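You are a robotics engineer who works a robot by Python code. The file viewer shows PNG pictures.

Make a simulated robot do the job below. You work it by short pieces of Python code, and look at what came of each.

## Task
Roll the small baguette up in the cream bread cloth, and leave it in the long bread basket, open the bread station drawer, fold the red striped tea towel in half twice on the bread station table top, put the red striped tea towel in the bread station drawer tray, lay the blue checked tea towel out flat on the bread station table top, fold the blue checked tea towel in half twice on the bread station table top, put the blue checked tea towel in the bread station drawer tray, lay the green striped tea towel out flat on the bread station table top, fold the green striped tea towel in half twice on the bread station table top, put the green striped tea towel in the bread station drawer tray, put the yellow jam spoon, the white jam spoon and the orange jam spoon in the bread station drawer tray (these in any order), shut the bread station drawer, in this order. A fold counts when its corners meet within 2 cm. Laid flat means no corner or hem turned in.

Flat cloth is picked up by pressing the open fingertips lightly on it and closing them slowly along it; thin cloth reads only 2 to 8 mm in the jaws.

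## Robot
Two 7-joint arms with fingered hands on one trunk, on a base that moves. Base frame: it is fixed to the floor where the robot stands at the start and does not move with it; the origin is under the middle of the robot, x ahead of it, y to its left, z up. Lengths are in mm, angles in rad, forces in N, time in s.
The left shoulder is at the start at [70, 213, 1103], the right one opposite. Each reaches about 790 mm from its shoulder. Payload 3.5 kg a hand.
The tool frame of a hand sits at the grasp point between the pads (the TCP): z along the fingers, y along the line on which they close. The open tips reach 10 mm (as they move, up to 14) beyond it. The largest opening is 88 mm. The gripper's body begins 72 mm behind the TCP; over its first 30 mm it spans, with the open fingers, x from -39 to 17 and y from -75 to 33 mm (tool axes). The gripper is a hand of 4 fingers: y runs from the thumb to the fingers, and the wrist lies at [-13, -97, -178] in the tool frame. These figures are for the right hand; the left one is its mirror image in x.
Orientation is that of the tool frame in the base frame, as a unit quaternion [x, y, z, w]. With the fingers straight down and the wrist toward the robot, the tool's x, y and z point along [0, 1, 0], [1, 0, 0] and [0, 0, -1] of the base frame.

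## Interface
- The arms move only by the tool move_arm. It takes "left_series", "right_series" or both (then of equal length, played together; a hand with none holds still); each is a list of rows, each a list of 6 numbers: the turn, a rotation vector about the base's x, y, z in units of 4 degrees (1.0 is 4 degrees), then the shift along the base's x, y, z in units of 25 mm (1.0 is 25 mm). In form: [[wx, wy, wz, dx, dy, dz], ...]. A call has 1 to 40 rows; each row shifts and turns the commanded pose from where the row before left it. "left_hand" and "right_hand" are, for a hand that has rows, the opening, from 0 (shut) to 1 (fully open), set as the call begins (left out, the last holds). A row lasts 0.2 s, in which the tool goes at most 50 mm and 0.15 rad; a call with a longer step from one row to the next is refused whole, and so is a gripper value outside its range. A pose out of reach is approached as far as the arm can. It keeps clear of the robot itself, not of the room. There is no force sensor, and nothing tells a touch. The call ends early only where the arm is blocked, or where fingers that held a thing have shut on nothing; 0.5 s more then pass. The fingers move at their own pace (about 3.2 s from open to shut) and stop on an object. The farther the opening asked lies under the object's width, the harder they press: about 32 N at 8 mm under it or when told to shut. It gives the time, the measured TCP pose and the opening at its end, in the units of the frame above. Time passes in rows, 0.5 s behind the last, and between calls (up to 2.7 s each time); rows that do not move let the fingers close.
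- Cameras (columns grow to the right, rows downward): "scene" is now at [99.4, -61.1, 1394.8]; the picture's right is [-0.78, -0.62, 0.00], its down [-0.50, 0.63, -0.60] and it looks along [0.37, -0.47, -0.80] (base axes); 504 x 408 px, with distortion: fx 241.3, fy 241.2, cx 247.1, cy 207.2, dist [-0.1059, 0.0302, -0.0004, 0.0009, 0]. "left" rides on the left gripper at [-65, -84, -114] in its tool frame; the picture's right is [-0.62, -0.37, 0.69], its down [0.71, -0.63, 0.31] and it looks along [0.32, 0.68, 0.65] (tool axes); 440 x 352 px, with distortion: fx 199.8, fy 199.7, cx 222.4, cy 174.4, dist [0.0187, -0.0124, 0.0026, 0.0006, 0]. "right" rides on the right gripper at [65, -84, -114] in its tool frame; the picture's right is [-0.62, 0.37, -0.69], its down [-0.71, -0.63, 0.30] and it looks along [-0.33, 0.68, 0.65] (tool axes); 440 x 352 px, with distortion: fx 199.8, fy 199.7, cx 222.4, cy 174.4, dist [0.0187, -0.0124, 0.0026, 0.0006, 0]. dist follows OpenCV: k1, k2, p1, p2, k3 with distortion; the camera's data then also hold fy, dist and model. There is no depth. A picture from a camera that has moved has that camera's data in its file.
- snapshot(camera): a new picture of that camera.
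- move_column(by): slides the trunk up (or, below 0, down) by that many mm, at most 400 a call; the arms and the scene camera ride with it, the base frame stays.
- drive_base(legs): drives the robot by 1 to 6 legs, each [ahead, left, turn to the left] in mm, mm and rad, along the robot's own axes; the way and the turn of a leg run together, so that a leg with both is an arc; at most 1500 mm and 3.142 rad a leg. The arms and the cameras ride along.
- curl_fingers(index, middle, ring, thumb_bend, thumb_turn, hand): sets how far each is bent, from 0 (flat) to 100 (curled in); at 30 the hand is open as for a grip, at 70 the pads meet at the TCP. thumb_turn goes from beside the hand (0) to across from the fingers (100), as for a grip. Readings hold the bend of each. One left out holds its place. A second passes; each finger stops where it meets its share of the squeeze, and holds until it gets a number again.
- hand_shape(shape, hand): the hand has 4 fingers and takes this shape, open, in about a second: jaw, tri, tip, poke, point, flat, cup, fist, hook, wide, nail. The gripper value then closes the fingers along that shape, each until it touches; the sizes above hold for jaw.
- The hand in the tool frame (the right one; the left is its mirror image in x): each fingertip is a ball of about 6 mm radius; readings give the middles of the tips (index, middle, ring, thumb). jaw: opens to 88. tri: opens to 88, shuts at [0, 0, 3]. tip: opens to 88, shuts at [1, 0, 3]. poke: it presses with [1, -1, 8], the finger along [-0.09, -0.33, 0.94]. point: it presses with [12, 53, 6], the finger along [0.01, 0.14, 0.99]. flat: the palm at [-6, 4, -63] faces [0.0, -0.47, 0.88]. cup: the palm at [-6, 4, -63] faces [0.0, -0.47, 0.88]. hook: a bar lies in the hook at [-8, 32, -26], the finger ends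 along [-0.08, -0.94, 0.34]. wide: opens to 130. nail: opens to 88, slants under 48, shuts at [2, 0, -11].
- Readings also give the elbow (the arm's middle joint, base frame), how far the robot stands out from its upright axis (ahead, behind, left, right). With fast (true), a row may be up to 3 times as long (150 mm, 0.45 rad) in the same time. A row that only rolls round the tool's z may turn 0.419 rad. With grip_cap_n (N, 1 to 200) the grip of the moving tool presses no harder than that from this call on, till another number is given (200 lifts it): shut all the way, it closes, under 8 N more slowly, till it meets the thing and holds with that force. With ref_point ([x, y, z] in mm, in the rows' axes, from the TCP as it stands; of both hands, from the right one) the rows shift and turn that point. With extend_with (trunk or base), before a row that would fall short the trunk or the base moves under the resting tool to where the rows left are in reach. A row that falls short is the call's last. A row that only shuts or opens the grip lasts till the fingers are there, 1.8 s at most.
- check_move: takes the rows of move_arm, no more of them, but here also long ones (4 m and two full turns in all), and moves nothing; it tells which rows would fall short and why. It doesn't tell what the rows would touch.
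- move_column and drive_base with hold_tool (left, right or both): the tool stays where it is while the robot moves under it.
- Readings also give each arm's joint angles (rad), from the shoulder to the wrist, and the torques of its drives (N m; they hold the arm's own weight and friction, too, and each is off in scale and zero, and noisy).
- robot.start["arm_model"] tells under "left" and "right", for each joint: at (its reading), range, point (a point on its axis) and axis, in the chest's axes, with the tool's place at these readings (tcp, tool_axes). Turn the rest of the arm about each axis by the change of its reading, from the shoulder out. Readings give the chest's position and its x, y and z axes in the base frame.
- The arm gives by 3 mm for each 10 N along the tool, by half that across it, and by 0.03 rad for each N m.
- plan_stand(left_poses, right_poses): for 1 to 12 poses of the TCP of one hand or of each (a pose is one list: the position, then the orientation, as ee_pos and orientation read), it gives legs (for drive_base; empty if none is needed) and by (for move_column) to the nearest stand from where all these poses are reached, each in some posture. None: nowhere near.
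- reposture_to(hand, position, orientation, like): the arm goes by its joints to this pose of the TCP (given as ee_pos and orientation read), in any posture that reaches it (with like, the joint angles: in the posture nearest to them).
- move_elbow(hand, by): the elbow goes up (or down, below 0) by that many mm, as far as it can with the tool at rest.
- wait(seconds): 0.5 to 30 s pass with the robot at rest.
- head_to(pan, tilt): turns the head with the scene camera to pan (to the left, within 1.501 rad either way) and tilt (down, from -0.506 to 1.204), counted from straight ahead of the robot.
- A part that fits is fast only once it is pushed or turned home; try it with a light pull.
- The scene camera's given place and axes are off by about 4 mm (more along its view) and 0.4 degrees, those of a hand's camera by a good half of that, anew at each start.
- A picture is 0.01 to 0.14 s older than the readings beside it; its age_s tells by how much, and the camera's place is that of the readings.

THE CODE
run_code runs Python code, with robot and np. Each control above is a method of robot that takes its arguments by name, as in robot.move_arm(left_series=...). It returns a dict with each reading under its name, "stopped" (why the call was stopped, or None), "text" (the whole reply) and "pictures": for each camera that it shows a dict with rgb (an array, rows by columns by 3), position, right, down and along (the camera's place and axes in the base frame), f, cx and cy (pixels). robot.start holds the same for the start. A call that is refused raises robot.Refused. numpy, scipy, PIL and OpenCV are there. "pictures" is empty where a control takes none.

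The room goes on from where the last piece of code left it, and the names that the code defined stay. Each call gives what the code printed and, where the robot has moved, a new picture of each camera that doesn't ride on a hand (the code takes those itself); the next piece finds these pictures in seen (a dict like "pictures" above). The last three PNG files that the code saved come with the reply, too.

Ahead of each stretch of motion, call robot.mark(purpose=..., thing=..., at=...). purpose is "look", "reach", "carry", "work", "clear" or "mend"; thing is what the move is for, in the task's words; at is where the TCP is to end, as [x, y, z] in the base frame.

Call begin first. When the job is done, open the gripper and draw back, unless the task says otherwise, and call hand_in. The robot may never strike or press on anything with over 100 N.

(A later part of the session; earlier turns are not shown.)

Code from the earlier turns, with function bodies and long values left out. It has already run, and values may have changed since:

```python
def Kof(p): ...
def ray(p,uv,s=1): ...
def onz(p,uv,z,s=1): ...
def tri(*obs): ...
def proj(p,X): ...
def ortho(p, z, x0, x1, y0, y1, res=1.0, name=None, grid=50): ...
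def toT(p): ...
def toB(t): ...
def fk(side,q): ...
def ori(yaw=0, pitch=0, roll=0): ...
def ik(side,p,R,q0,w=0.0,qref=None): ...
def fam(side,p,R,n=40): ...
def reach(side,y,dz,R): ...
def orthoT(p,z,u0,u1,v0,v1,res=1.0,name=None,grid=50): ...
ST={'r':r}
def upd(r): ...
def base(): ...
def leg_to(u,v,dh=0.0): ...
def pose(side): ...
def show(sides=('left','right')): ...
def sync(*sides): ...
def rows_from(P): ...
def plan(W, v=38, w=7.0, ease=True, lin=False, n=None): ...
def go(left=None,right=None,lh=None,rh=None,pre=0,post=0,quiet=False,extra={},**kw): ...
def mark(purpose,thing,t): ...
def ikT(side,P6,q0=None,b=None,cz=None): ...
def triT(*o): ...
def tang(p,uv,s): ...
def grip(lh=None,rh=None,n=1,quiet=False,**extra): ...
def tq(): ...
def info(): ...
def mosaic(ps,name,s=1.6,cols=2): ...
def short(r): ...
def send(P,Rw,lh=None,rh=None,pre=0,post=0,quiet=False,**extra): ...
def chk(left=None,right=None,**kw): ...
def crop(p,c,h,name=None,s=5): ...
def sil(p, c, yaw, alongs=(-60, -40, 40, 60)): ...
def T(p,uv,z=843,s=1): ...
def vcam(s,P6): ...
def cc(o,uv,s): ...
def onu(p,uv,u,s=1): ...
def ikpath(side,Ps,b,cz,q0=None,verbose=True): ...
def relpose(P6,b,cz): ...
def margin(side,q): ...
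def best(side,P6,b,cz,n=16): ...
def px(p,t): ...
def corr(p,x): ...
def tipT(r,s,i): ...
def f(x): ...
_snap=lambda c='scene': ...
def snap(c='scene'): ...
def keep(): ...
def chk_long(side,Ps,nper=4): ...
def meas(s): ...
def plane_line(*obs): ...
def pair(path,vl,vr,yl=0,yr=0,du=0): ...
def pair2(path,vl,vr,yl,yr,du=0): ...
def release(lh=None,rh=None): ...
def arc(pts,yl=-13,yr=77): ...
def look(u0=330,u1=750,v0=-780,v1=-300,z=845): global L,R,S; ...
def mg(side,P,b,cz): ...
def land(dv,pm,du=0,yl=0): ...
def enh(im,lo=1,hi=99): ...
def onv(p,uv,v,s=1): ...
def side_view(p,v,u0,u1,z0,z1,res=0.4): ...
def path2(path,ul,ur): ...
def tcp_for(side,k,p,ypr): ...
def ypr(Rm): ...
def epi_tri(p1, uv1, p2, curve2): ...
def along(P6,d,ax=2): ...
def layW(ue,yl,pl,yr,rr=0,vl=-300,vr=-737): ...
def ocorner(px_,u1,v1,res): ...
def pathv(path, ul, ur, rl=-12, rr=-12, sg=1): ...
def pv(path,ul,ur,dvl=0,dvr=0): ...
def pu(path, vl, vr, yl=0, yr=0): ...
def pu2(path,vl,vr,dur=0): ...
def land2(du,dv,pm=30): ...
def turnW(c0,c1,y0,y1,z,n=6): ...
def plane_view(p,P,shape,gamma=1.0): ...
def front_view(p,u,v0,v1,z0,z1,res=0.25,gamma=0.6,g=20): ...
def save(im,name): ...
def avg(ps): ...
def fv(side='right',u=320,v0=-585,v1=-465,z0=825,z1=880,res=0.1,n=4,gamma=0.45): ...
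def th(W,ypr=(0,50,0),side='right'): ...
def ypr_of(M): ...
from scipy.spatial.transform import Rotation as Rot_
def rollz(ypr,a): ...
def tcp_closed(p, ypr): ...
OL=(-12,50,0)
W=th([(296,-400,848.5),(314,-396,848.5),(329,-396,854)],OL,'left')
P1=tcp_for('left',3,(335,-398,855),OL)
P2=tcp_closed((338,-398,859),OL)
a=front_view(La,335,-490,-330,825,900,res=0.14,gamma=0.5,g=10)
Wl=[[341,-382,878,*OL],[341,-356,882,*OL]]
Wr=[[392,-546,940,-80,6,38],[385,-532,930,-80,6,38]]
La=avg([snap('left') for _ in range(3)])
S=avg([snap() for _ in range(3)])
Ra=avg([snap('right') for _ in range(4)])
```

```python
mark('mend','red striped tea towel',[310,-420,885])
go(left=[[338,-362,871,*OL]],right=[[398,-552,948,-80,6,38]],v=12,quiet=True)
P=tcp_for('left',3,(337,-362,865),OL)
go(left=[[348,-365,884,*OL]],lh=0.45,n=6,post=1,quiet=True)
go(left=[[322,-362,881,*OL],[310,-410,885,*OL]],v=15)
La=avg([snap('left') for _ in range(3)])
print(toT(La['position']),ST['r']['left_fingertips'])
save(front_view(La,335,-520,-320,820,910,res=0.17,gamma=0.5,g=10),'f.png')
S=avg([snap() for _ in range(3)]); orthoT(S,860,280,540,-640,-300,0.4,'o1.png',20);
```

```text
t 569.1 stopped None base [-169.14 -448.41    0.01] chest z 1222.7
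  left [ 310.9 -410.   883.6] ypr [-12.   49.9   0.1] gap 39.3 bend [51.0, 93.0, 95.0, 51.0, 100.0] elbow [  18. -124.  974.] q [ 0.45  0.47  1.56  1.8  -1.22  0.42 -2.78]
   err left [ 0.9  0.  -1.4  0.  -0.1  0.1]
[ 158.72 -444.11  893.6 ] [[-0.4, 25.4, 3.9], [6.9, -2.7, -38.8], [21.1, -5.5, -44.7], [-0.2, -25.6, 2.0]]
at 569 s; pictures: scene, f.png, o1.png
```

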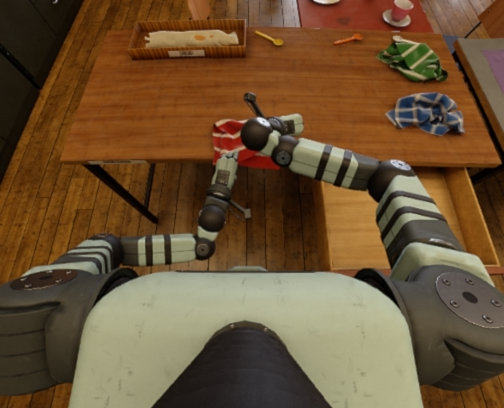

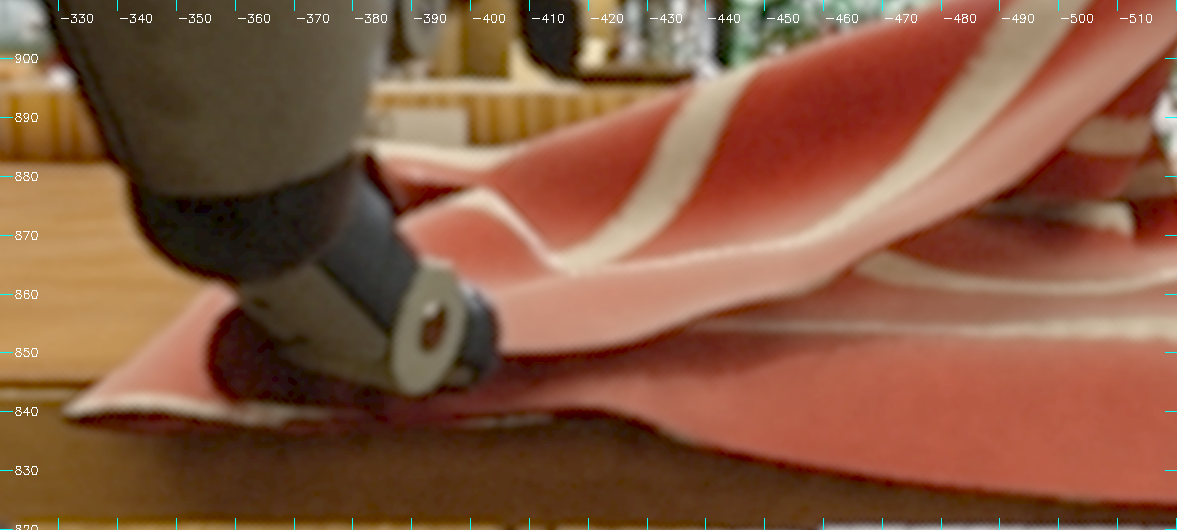

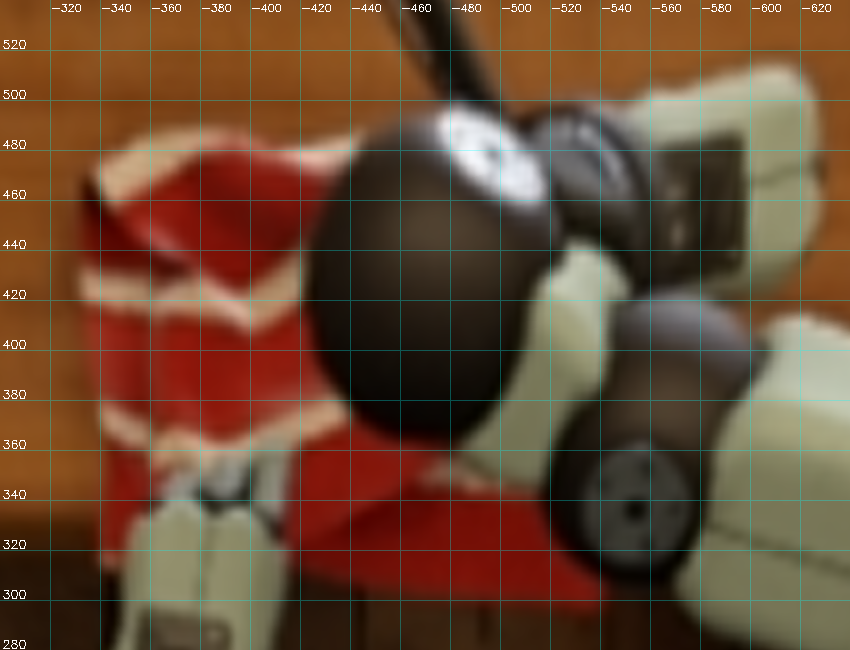

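```python
W=th([(325,-455,861),(345,-468,859),(366,-470,859.5)],OL,'left')
if chk(left=W):
    go(left=W,v=18)
La=avg([snap('left') for _ in range(3)])
a=front_view(La,360,-560,-400,835,910,res=0.14,gamma=0.5,g=10)
save(a,'f.png')
S=avg([snap() for _ in range(3)]); orthoT(S,860,280,540,-640,-300,0.4,'o1.png',20);
```

```text
4 rows: every row is in reach
t 570.9 stopped None base [-169.14 -448.41    0.01] chest z 1223.1
  left [ 382.1 -473.1  879.2] ypr [-11.9  49.8  -0. ] gap 39.3 bend [51.0, 93.0, 95.0, 51.0, 100.0] elbow [  53. -194.  973.] q [ 0.55  0.22  1.67  1.44 -1.03  0.45 -2.64]
   err left [ 1.5 -0.2 -1.2  0.1 -0.2 -0. ]
at 571 s; pictures: scene, f.png, o1.png
```

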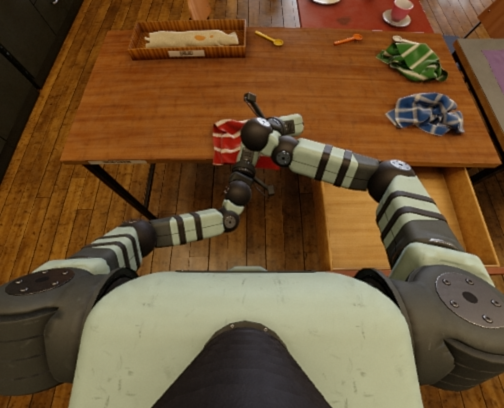

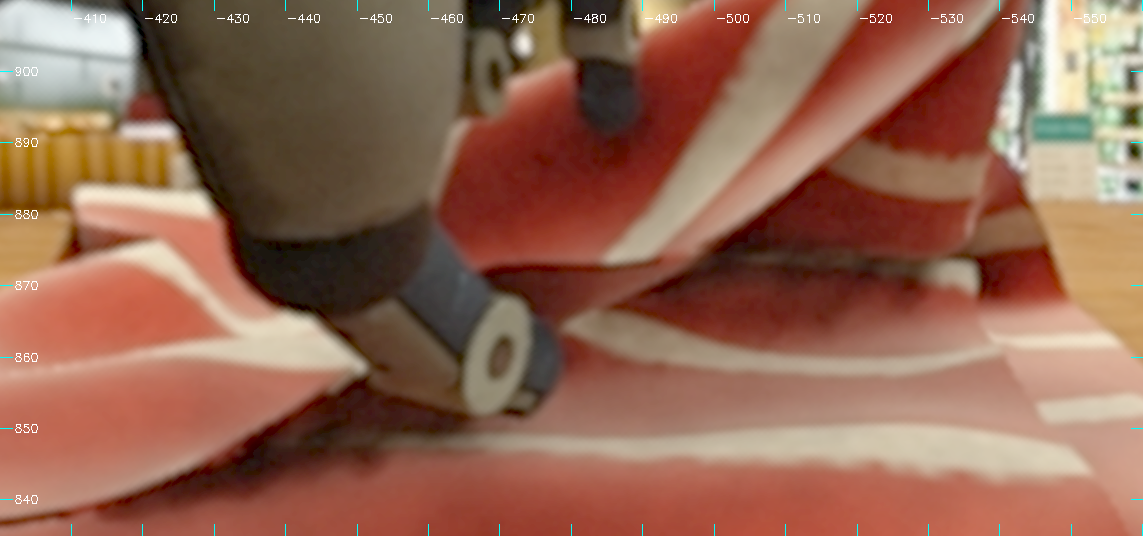

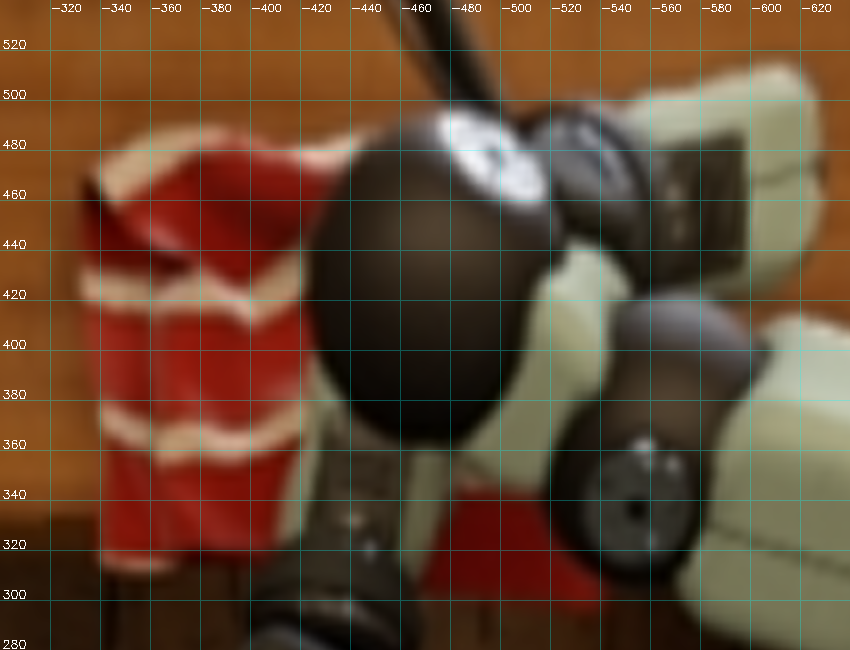

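```python
P2=tcp_closed((372,-471,866),OL)
go(left=[P2],lh=0.0,n=8,post=3,extra=dict(grip_cap_n=9),quiet=True)
grip(lh=0.0,grip_cap_n=9)
mark('work','red striped tea towel',[365,-400,905])
Wl=[[376,-450,895,*OL],[366,-400,908,*OL]]
Wr=[[392,-548,935,-80,6,40],[378,-528,912,-82,7,45]]
if chk(left=Wl,right=Wr,v=14):
    go(left=Wl,right=Wr,v=14)
print(ST['r']['left_fingertips'])
La=avg([snap('left') for _ in range(3)]); Ra=avg([snap('right') for _ in range(3)])
mosaic([La,Ra],'m.png',2);
orthoT(Ra,845,280,520,-640,-400,0.3,'o2.png',20)
S=avg([snap() for _ in range(3)]); orthoT(S,860,280,540,-640,-300,0.4,'o1.png',20);
```

```text
t 576.0 stopped None base [-169.14 -448.41    0.01] chest z 1223.1
  left [ 373.5 -471.8  872.1] ypr [-11.9  49.8  -0. ] gap 0.0 bend [70.0, 100.0, 100.0, 70.0, 100.0] elbow [  48. -194.  971.] q [ 0.53  0.23  1.65  1.44 -1.05  0.44 -2.64]
   tips [[-2.1, 3.0, 2.5], [7.0, -1.7, -49.6], [21.0, -3.2, -55.0], [1.5, -8.9, 3.6]] err [ 0.7 -0.7 -0.4  0.1 -0.2 -0. ]
7 rows: every row is in reach
t 578.4 stopped None base [-169.14 -448.41    0.01] chest z 1223.0
  left [ 366.2 -403.6  908.1] ypr [-12.   50.   -0.4] gap 0.0 bend [70.0, 100.0, 100.0, 70.0, 100.0] elbow [  44. -118.  992.] q [ 0.56  0.49  1.66  1.75 -1.03  0.5  -2.65]
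  right [ 379.  -524.2  912.4] ypr [-81.5   6.6  45.1] gap 0.0 bend [80.0, 100.0, 100.0, 85.0, 100.0] elbow [ 151. -713. 1074.] q [ 1.04  0.29  1.45  1.63 -0.35  1.96 -0.5 ]
   err left [ 0.2 -3.6  0.1 -0.   0.  -0.4]
   err right [ 1.   3.8  0.4  0.5 -0.4  0.1]
[[-2.1, 3.0, 2.5], [7.0, -1.7, -49.6], [21.0, -3.2, -55.0], [1.5, -8.9, 3.6]]
at 580 s; pictures: scene, m.png, o2.png, o1.png
```

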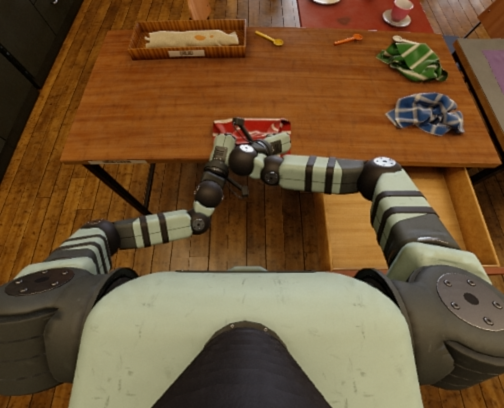

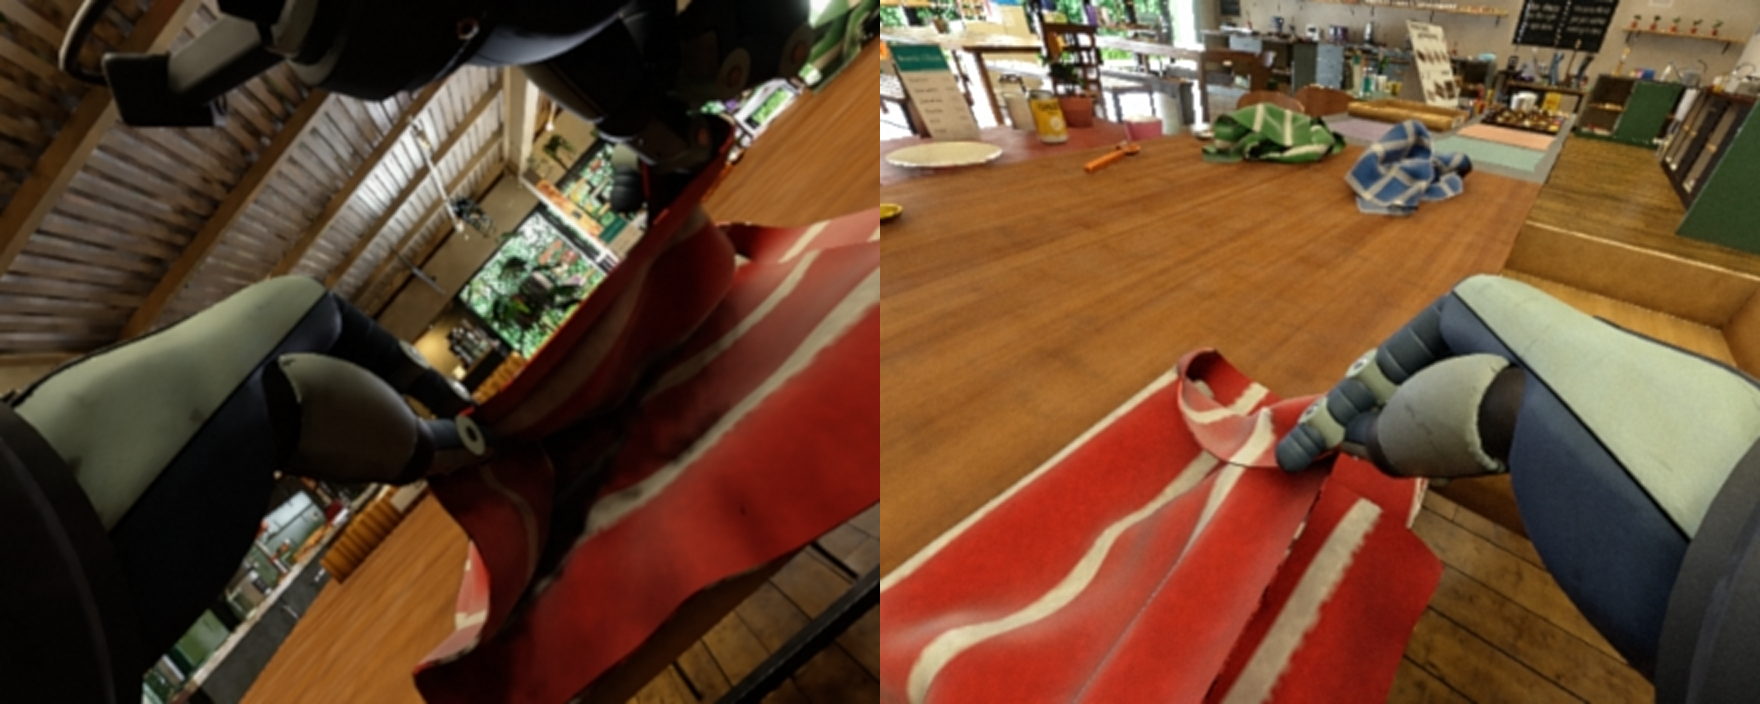

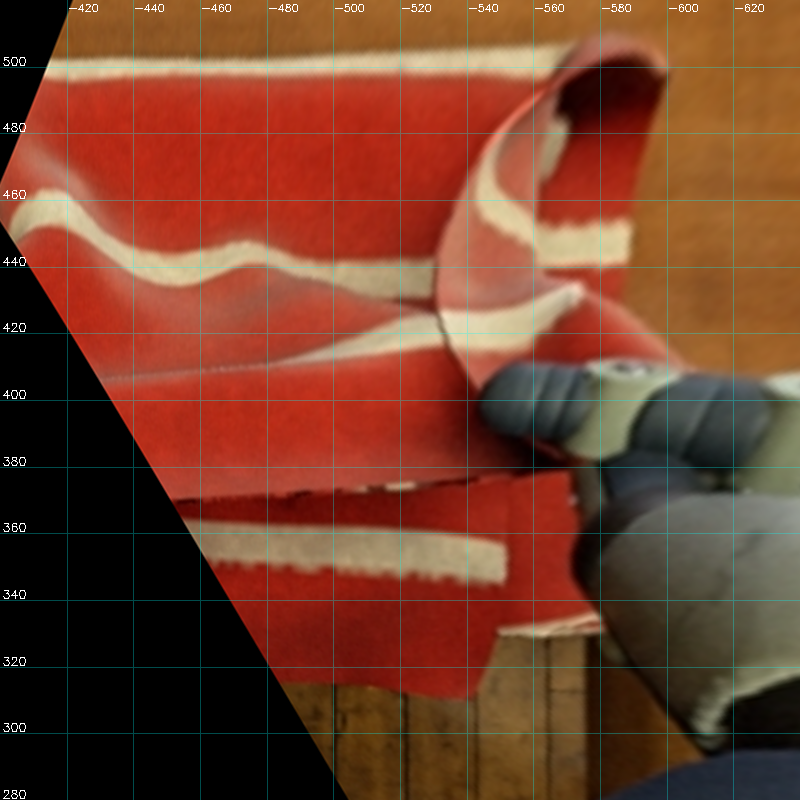

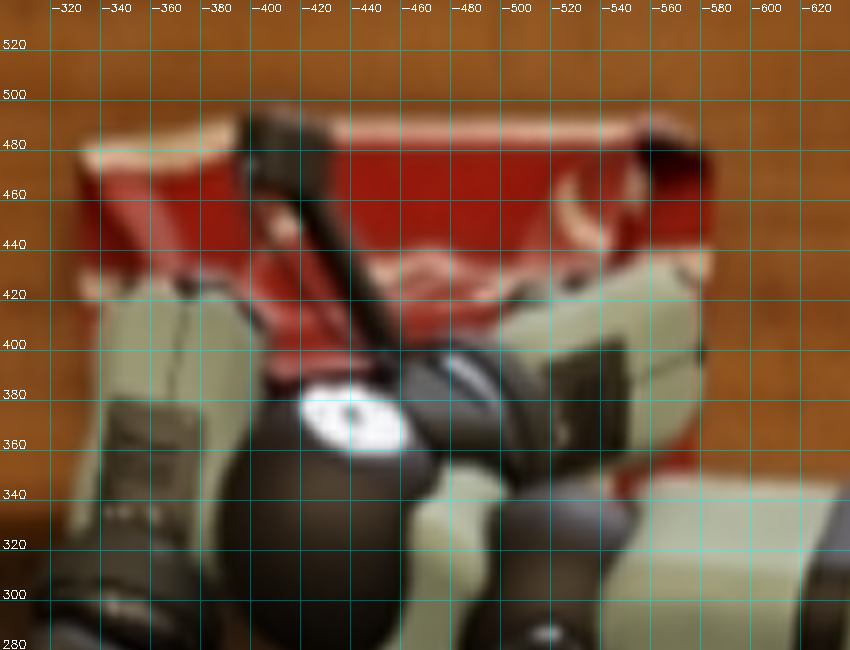

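```python
def yprs(M,ref):
    from scipy.optimize import least_squares
    r=least_squares(lambda a:(ori(*a)-M).ravel(),ref); assert r.cost<1e-8
    return tuple(r.x.round(1))
def rz(ypr,a,ref): return yprs(ori(*ypr)@Rot_.from_euler('z',a,degrees=True).as_matrix(),ref)
ref=(-82,7,45); Os=[]
for p,a in ((45,100),(45,120),(45,140),(45,160)):
    ref=rz((0,p,0),a,ref); Os.append(ref); print(a,ref)
for k in range(1,5):
    Wr=[[370-8*i,-520-5*i,912-5*i,*Os[i]] for i in range(k)]
    Wl=[[360-8*i,-408,905-8*i,*OL] for i in range(k)]
    chk(left=Wl,right=Wr)
```

```text
100 (np.float64(-97.1), np.float64(-7.1), np.float64(44.6))
120 (np.float64(-112.2), np.float64(-20.7), np.float64(40.9))
140 (np.float64(-130.1), np.float64(-32.8), np.float64(32.7))
160 (np.float64(-152.8), np.float64(-41.6), np.float64(18.9))
4 rows: every row is in reach
7 rows: right hand would fall short: row 4, 5, 7 (row 4: joint 6 at its end (1 is at the shoulder); short by 3.0 mm and 0.087 rad; another posture of the arm reaches the last pose; with extend_with the robot looks for a place from which the rows are in reach)
10 rows: right hand would fall short: row 4, 5, 7, 9 (row 4: joint 6 at its end (1 is at the shoulder); short by 3.0 mm and 0.087 rad; another posture of the arm reaches the last pose; with extend_with the robot looks for a place from which the rows are in reach)
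13 rows: right hand would fall short: row 4, 5, 7, 9 (row 4: joint 6 at its end (1 is at the shoulder); short by 3.0 mm and 0.087 rad; another posture of the arm reaches the last pose; with extend_with the robot looks for a place from which the rows are in reach)
at 580 s; pictures: scene
```

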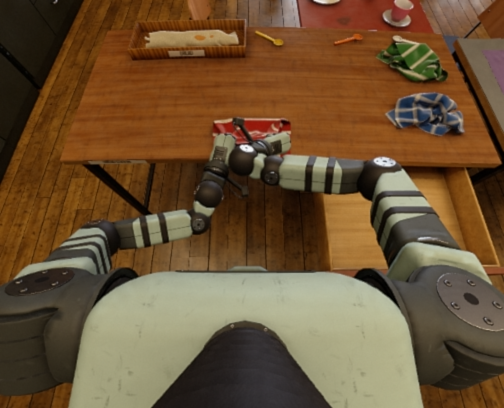

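```python
for az,p in ((15,55),(25,60),(10,70),(25,45),(0,65)):
    ref=(-82,7,45); Os=[]
    for f,a in ((0.4,95),(0.8,115),(1,135),(1,155)):
        ref=rz((az*f,45+(p-45)*f,0),a,ref); Os.append(ref)
    Wr=[[370-8*i,-520-5*i,912-5*i,*Os[i]] for i in range(4)]
    Wl=[[360-8*i,-408,905-8*i,*OL] for i in range(4)]
    print(az,p,np.round(Os[-1]),end=' '); chk(left=Wl,right=Wr)
```

```text
15 55 [-126.  -48.   31.] 11 rows: every row is in reach
25 60 [-112.  -52.   36.] 11 rows: every row is in reach
10 70 [-116.  -58.   49.] 13 rows: every row is in reach
25 45 [-122.  -40.   23.] 11 rows: every row is in reach
0 65 [-132.  -55.   42.] 13 rows: every row is in reach
at 580 s; pictures: scene
```

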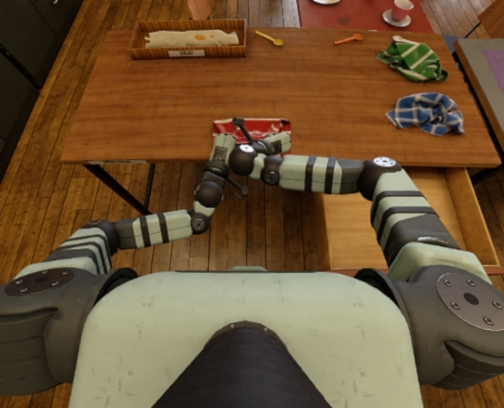

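```python
mark('work','red striped tea towel',[348,-526,897])
ref=(-82,7,45); Os=[]
for f,a in ((0.4,100),(0.8,122),(1,145)):
    ref=rz((12*f,45+15*f,0),a,ref); Os.append(ref)
Wr=[[370,-520,910,*Os[0]],[358,-523,904,*Os[1]],[347,-526,897,*Os[2]]]
Wl=[[357,-407,900,*OL],[345,-407,888,*OL],[334,-407,875,*OL]]
if chk(left=Wl,right=Wr):
    go(left=Wl,right=Wr,w=15)
La=avg([snap('left') for _ in range(3)]); Ra=avg([snap('right') for _ in range(3)])
mosaic([La,Ra],'m.png',2);
orthoT(Ra,850,260,520,-640,-400,0.3,'o2.png',20)
S=avg([snap() for _ in range(3)]); orthoT(S,855,260,540,-640,-280,0.4,'o1.png',20);
```

```text
10 rows: every row is in reach
t 582.5 stopped None base [-169.14 -448.41    0.01] chest z 1222.6
  left [ 334.2 -407.1  874.4] ypr [-11.9  49.8  -0. ] gap 0.0 bend [71.0, 100.0, 100.0, 70.0, 100.0] elbow [  22. -127.  975.] q [ 0.46  0.46  1.62  1.71 -1.12  0.41 -2.69]
  right [ 347.6 -526.6  896.7] ypr [-113.5  -45.3   44.8] gap 0.0 bend [80.0, 99.0, 100.0, 88.0, 100.0] elbow [  97. -734. 1014.] q [ 0.73  0.36  1.8   1.81 -0.84  1.83 -0.22]
   err left [ 0.2 -0.1 -0.6  0.1 -0.2 -0. ]
   err right [ 0.6 -0.6 -0.3 -0.  -0.1 -0. ]
at 585 s; pictures: scene, m.png, o2.png, o1.png
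```

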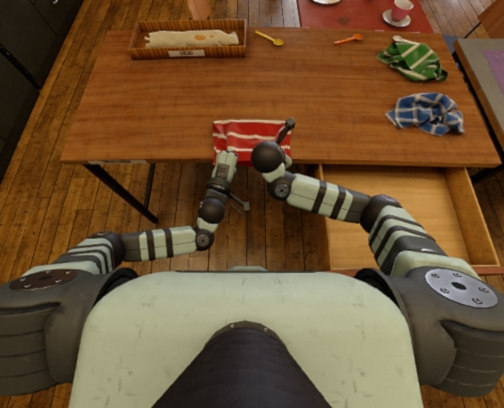

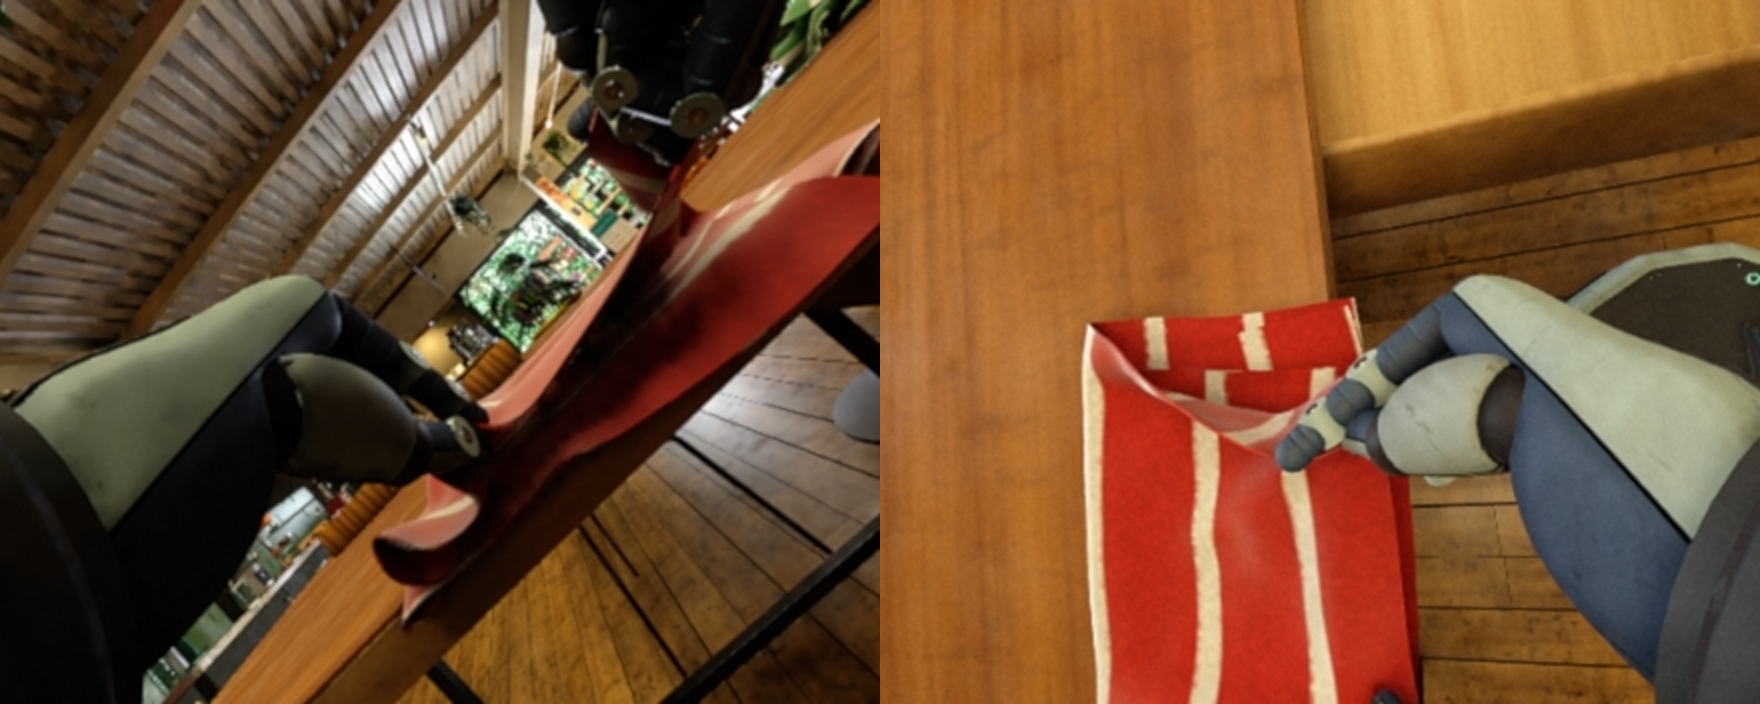

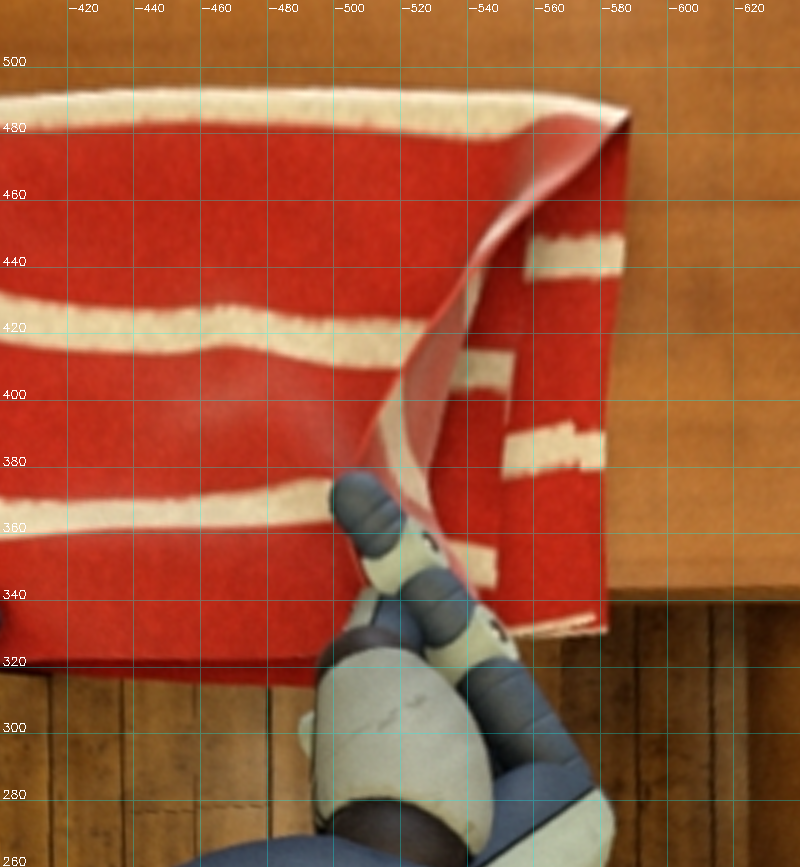

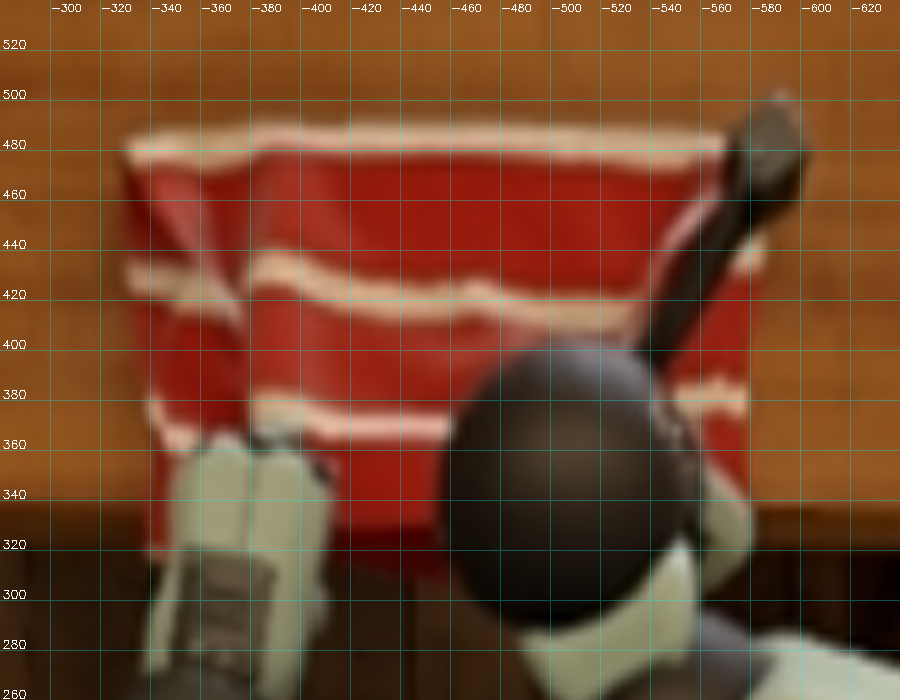

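```python
print(toT(La['position']))
save(front_view(La,322,-520,-300,815,905,res=0.18,gamma=0.5,g=10),'f.png')
orthoT(Ra,855,280,520,-520,-300,0.3,'o2.png',20);
```

```text
[ 182.32 -440.9   884.2 ]
at 585 s; pictures: f.png, o2.png
```

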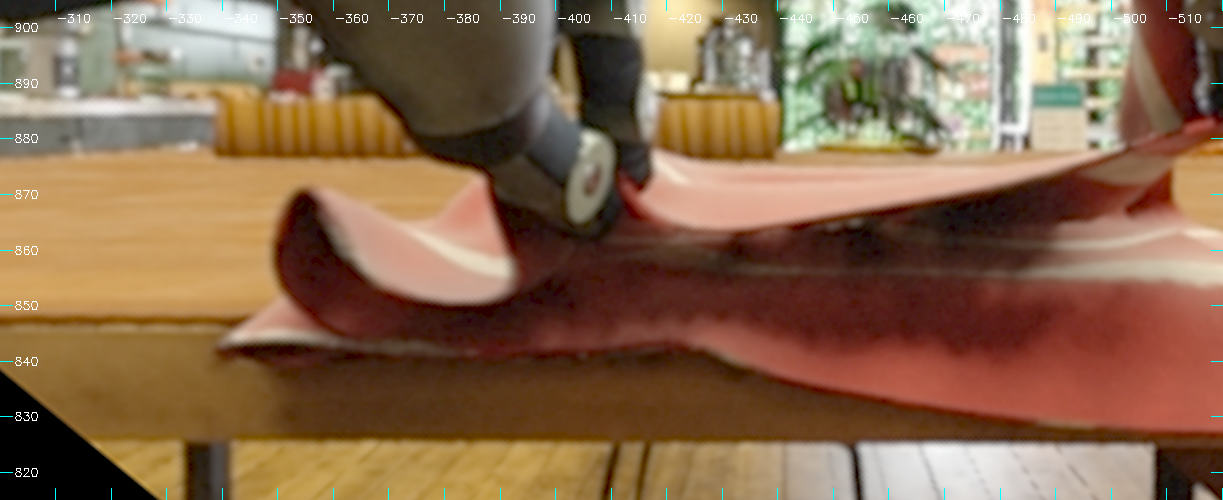

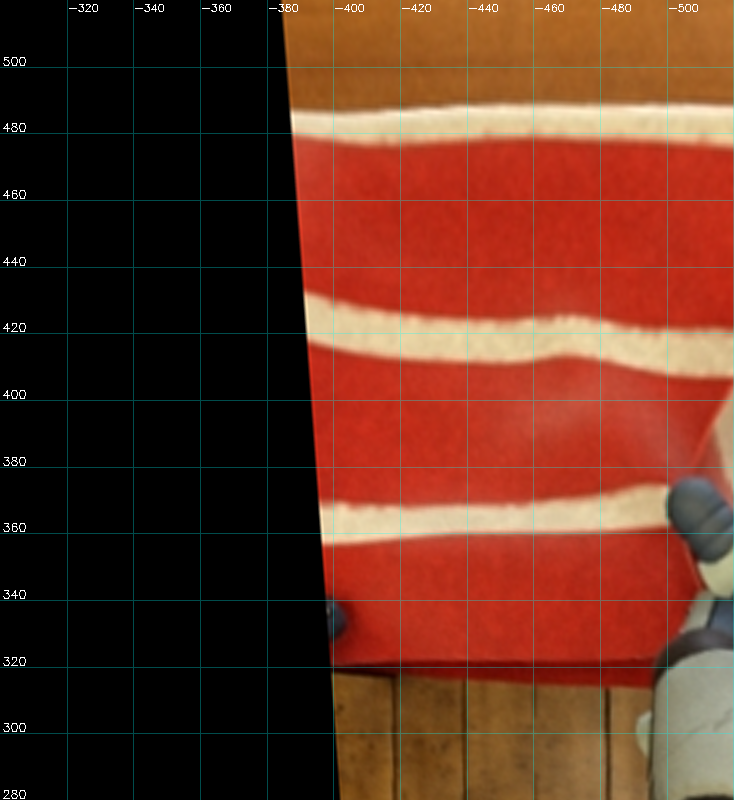

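```python
mark('work','red striped tea towel',[349,-558,888])
Wr=[[349,-558,888,*Os[2]]]
Wl=[[335,-435,870,*OL]]
if chk(left=Wl,right=Wr):
    go(left=Wl,right=Wr,v=10)
Ra=avg([snap('right') for _ in range(3)]); print(toT(Ra['position']))
orthoT(Ra,850,280,520,-640,-420,0.3,'o2.png',20)
release(rh=0.4)
print(ST['r']['right_fingertips'])
La=avg([snap('left') for _ in range(3)]); Ra=avg([snap('right') for _ in range(3)])
mosaic([La,Ra],'m.png',2);
orthoT(Ra,850,280,520,-640,-420,0.3,'o1.png',20);
```

```text
1 rows: every row is in reach
t 586.7 stopped None base [-169.14 -448.41    0.01] chest z 1222.5
  left [ 335.2 -436.1  869.3] ypr [-11.9  49.8  -0. ] gap 0.0 bend [71.0, 100.0, 100.0, 70.0, 100.0] elbow [  27. -154.  968.] q [ 0.47  0.36  1.61  1.63 -1.14  0.41 -2.71]
  right [ 349.7 -558.9  888.1] ypr [-113.4  -45.2   44.8] gap 0.0 bend [80.0, 99.0, 100.0, 87.0, 100.0] elbow [  79. -755. 1007.] q [ 0.66  0.43  1.87  1.84 -0.87  1.77 -0.31]
   err left [ 0.2 -1.1 -0.7  0.1 -0.2 -0. ]
   err right [ 0.7 -0.9  0.1  0.1 -0.  -0. ]
[ 306.07 -573.37 1036.1 ]
gaps 0.0 37.0
[[-0.7, 23.9, 4.0], [-8.1, -2.3, -38.9], [-20.4, -5.4, -47.0], [-0.7, -25.3, 2.1]]
at 589 s; pictures: scene, o2.png, m.png, o1.png
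```

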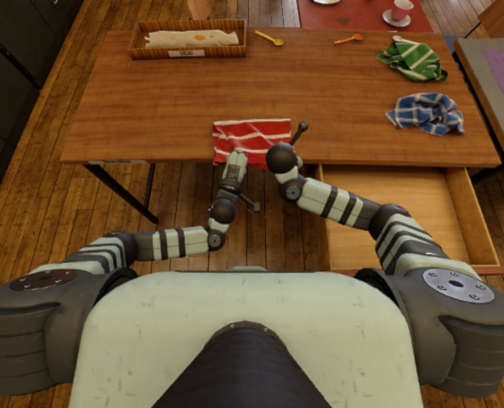

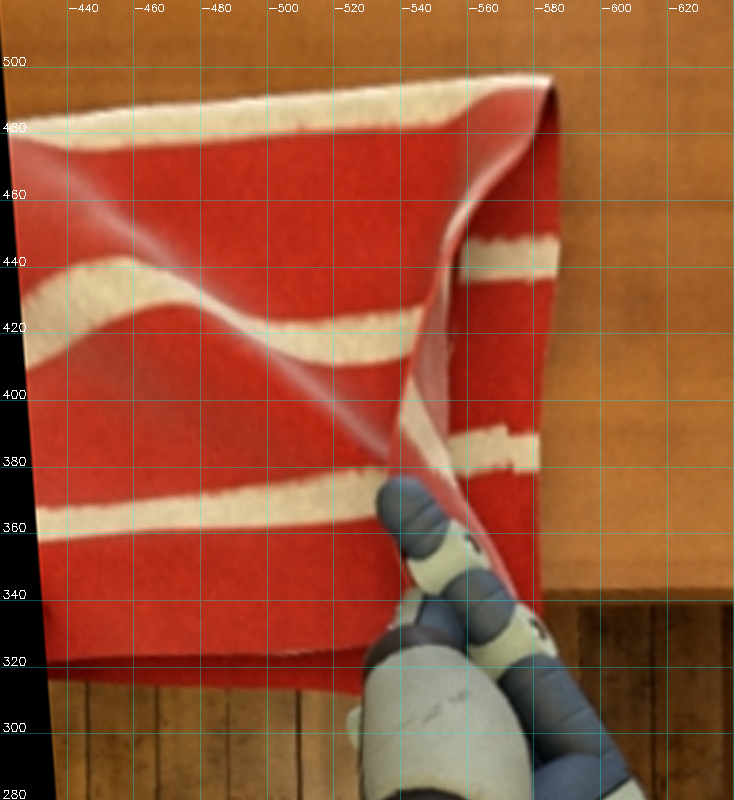

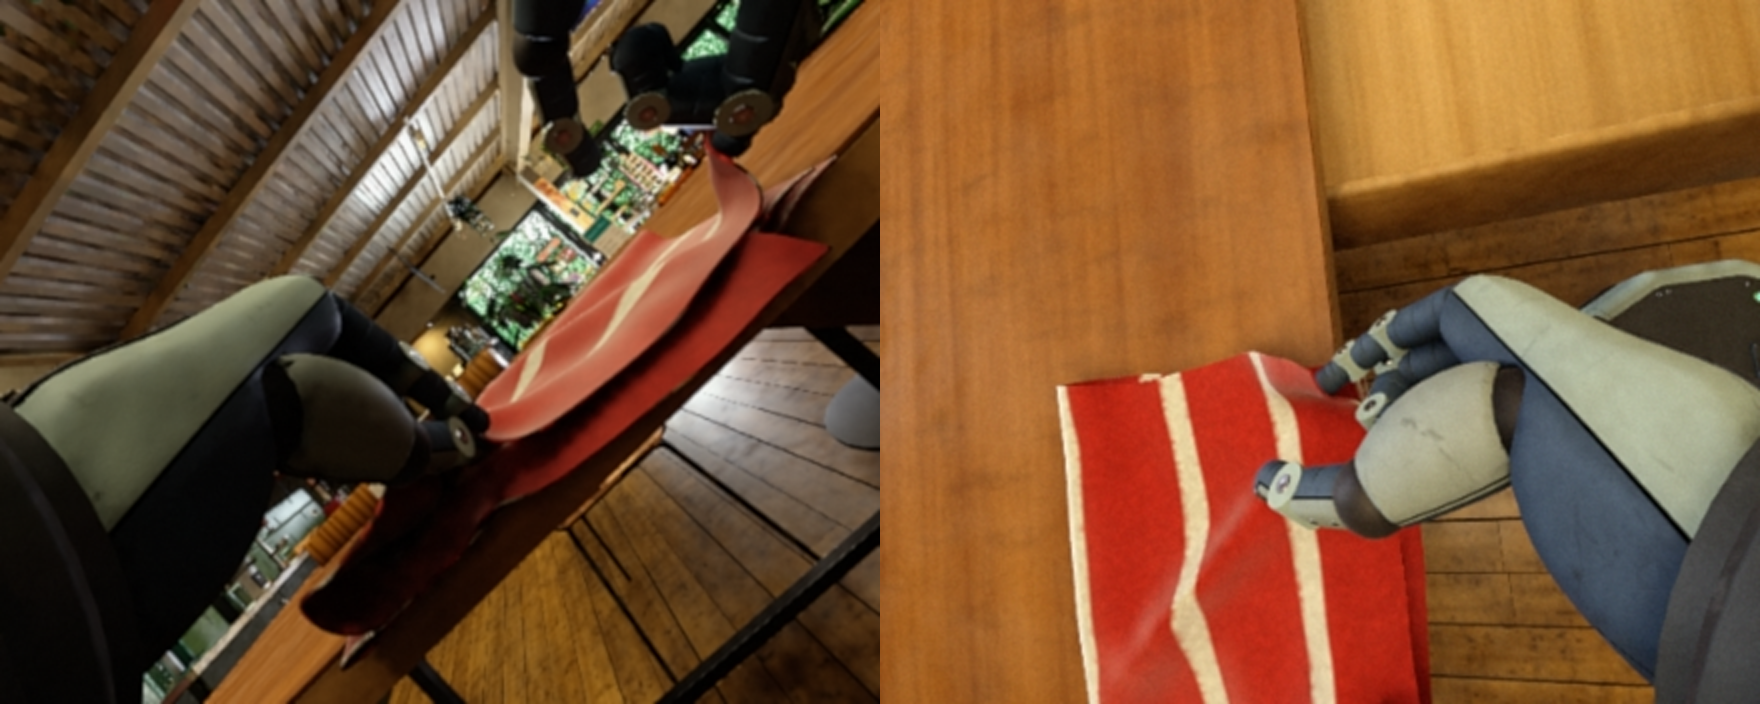

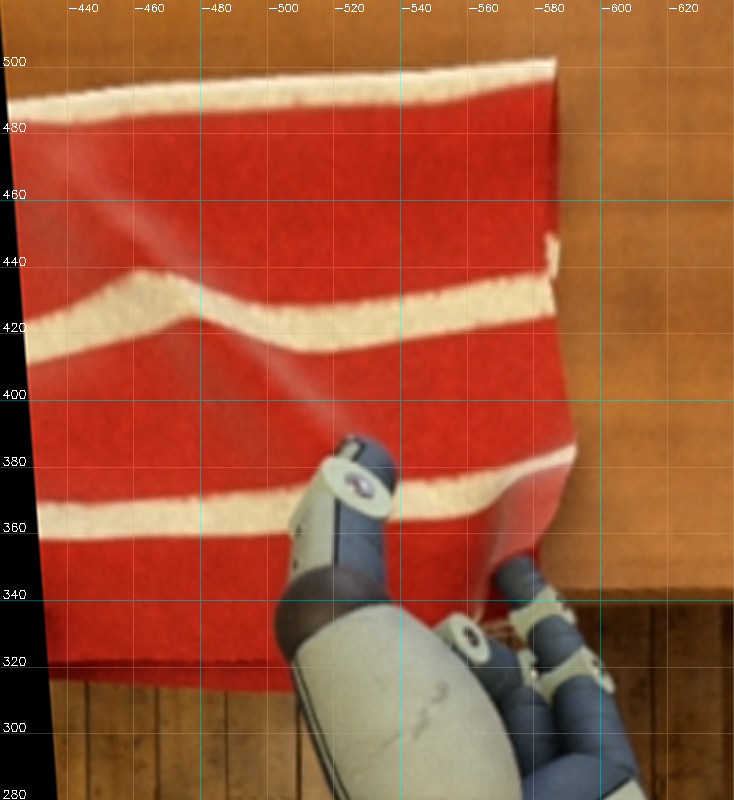

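```python
mark('reach','red striped tea towel',[275,-560,850])
ref=Os[2]; Ob=[]
for az,p,a in ((12,60,145),(22,57,100),(30,54,50),(30,52,0)):
    ref=rz((az,p,0),a,ref); Ob.append(ref)
print(np.round(Ob))
Wr=[[318,-585,892,*Ob[0]],[292,-590,885,*Ob[1]],[275,-578,868,*Ob[2]],[272,-562,850,*Ob[3]]]
if chk(right=Wr):
    go(right=Wr,rh=0.5)
La=avg([snap('left') for _ in range(3)]); Ra=avg([snap('right') for _ in range(3)])
print(toT(La['position']),toT(Ra['position']))
save(np.vstack([front_view(La,315,-620,-460,810,885,res=0.14,gamma=0.5,g=10),front_view(Ra,315,-620,-460,810,885,res=0.14,gamma=0.5,g=10)]),'f.png')
S=avg([snap() for _ in range(3)]); orthoT(S,845,260,540,-640,-280,0.4,'o1.png',20);
```

```text
[[-114.  -45.   45.]
 [ -74.   -8.   57.]
 [ -34.   31.   46.]
 [  30.   52.    0.]]
30 rows: every row is in reach
t 595.8 stopped None base [-169.14 -448.41    0.01] chest z 1222.9
  right [ 277.1 -562.8  852.8] ypr [22.7 50.5  6.3] gap 42.8 bend [49.0, 93.0, 95.0, 52.0, 100.0] elbow [ 165. -544. 1152.] q [ 1.41 -0.43 -0.37  1.9   0.03  2.01  0.39]
   err right [ 5.1 -0.8  2.8 -7.3 -1.5  6.3]
[ 183.31 -469.25  879.  ] [ 122.51 -571.54  864.4 ]
at 596 s; pictures: scene, f.png, o1.png
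```

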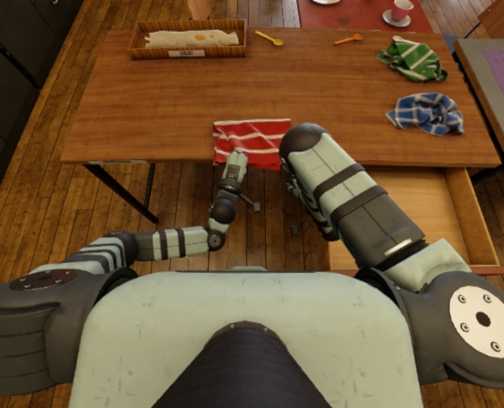

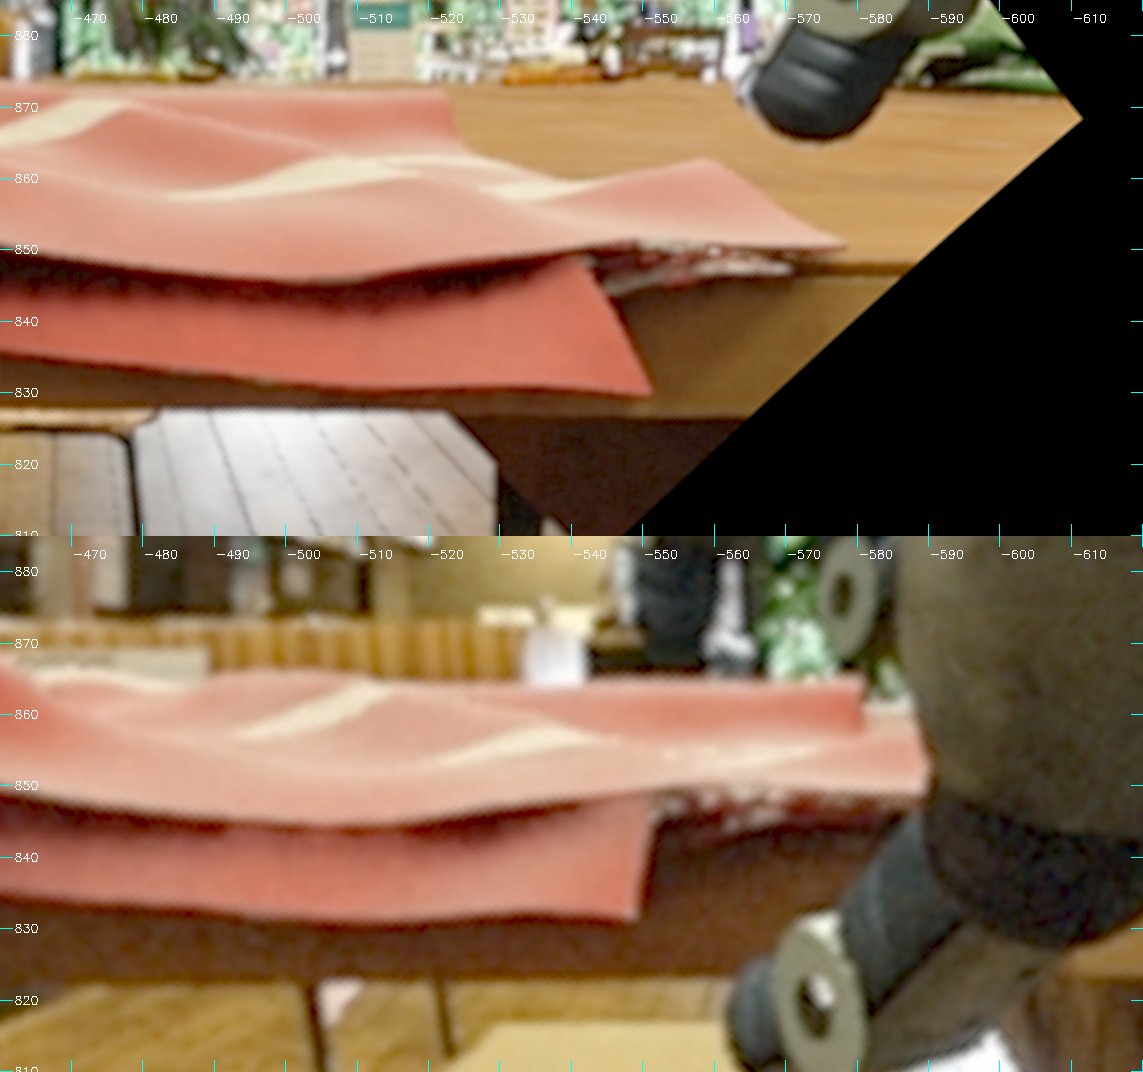

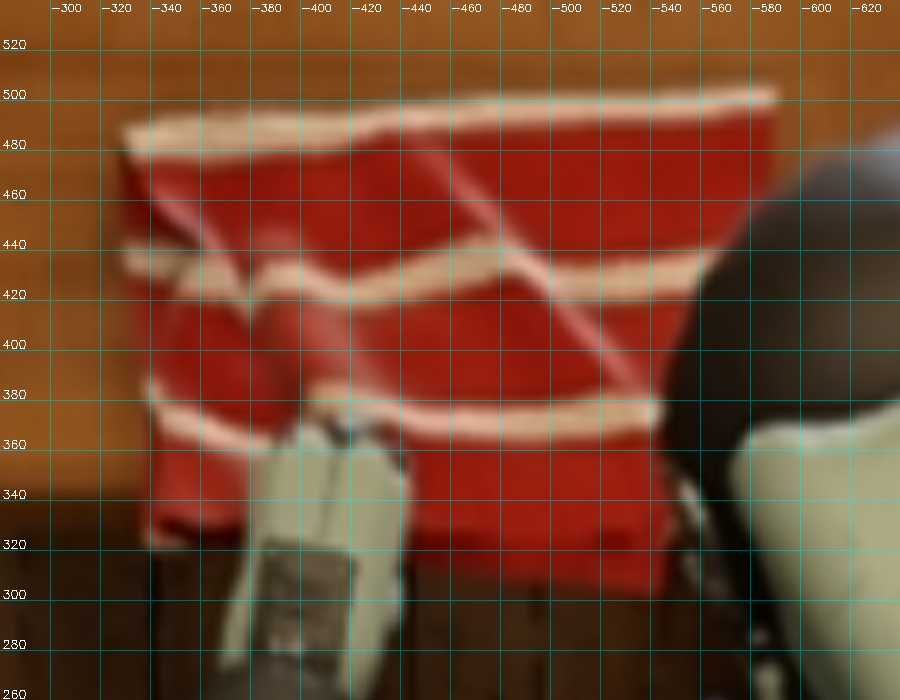

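```python
for O in ((25,70,0),(20,75,0),(15,65,0)):
    print(O,end=' '); chk(right=[[290,-548,845,*O],[318,-537,840,*O],[345,-570,862,*O]])
```

```text
(25, 70, 0) 7 rows: right hand would fall short: row 1, 2, 3 (row 1: joint 2, 6 at its end (1 is at the shoulder); short by 2.0 mm and 0.087 rad; another posture of the arm reaches the last pose; with extend_with the robot looks for a place from which the rows are in reach)
(20, 75, 0) 9 rows: right hand would fall short: row 1, 2, 3, 4 (row 1: joint 2, 6 at its end (1 is at the shoulder); short by 2.0 mm and 0.07 rad; another posture of the arm reaches the last pose; with extend_with the robot looks for a place from which the rows are in reach)
(15, 65, 0) 7 rows: right hand would fall short: row 1, 2 (row 1: joint 2, 6 at its end (1 is at the shoulder); short by 2.0 mm and 0.087 rad; another posture of the arm reaches the last pose; with extend_with the robot looks for a place from which the rows are in reach)
at 596 s; pictures: scene
```

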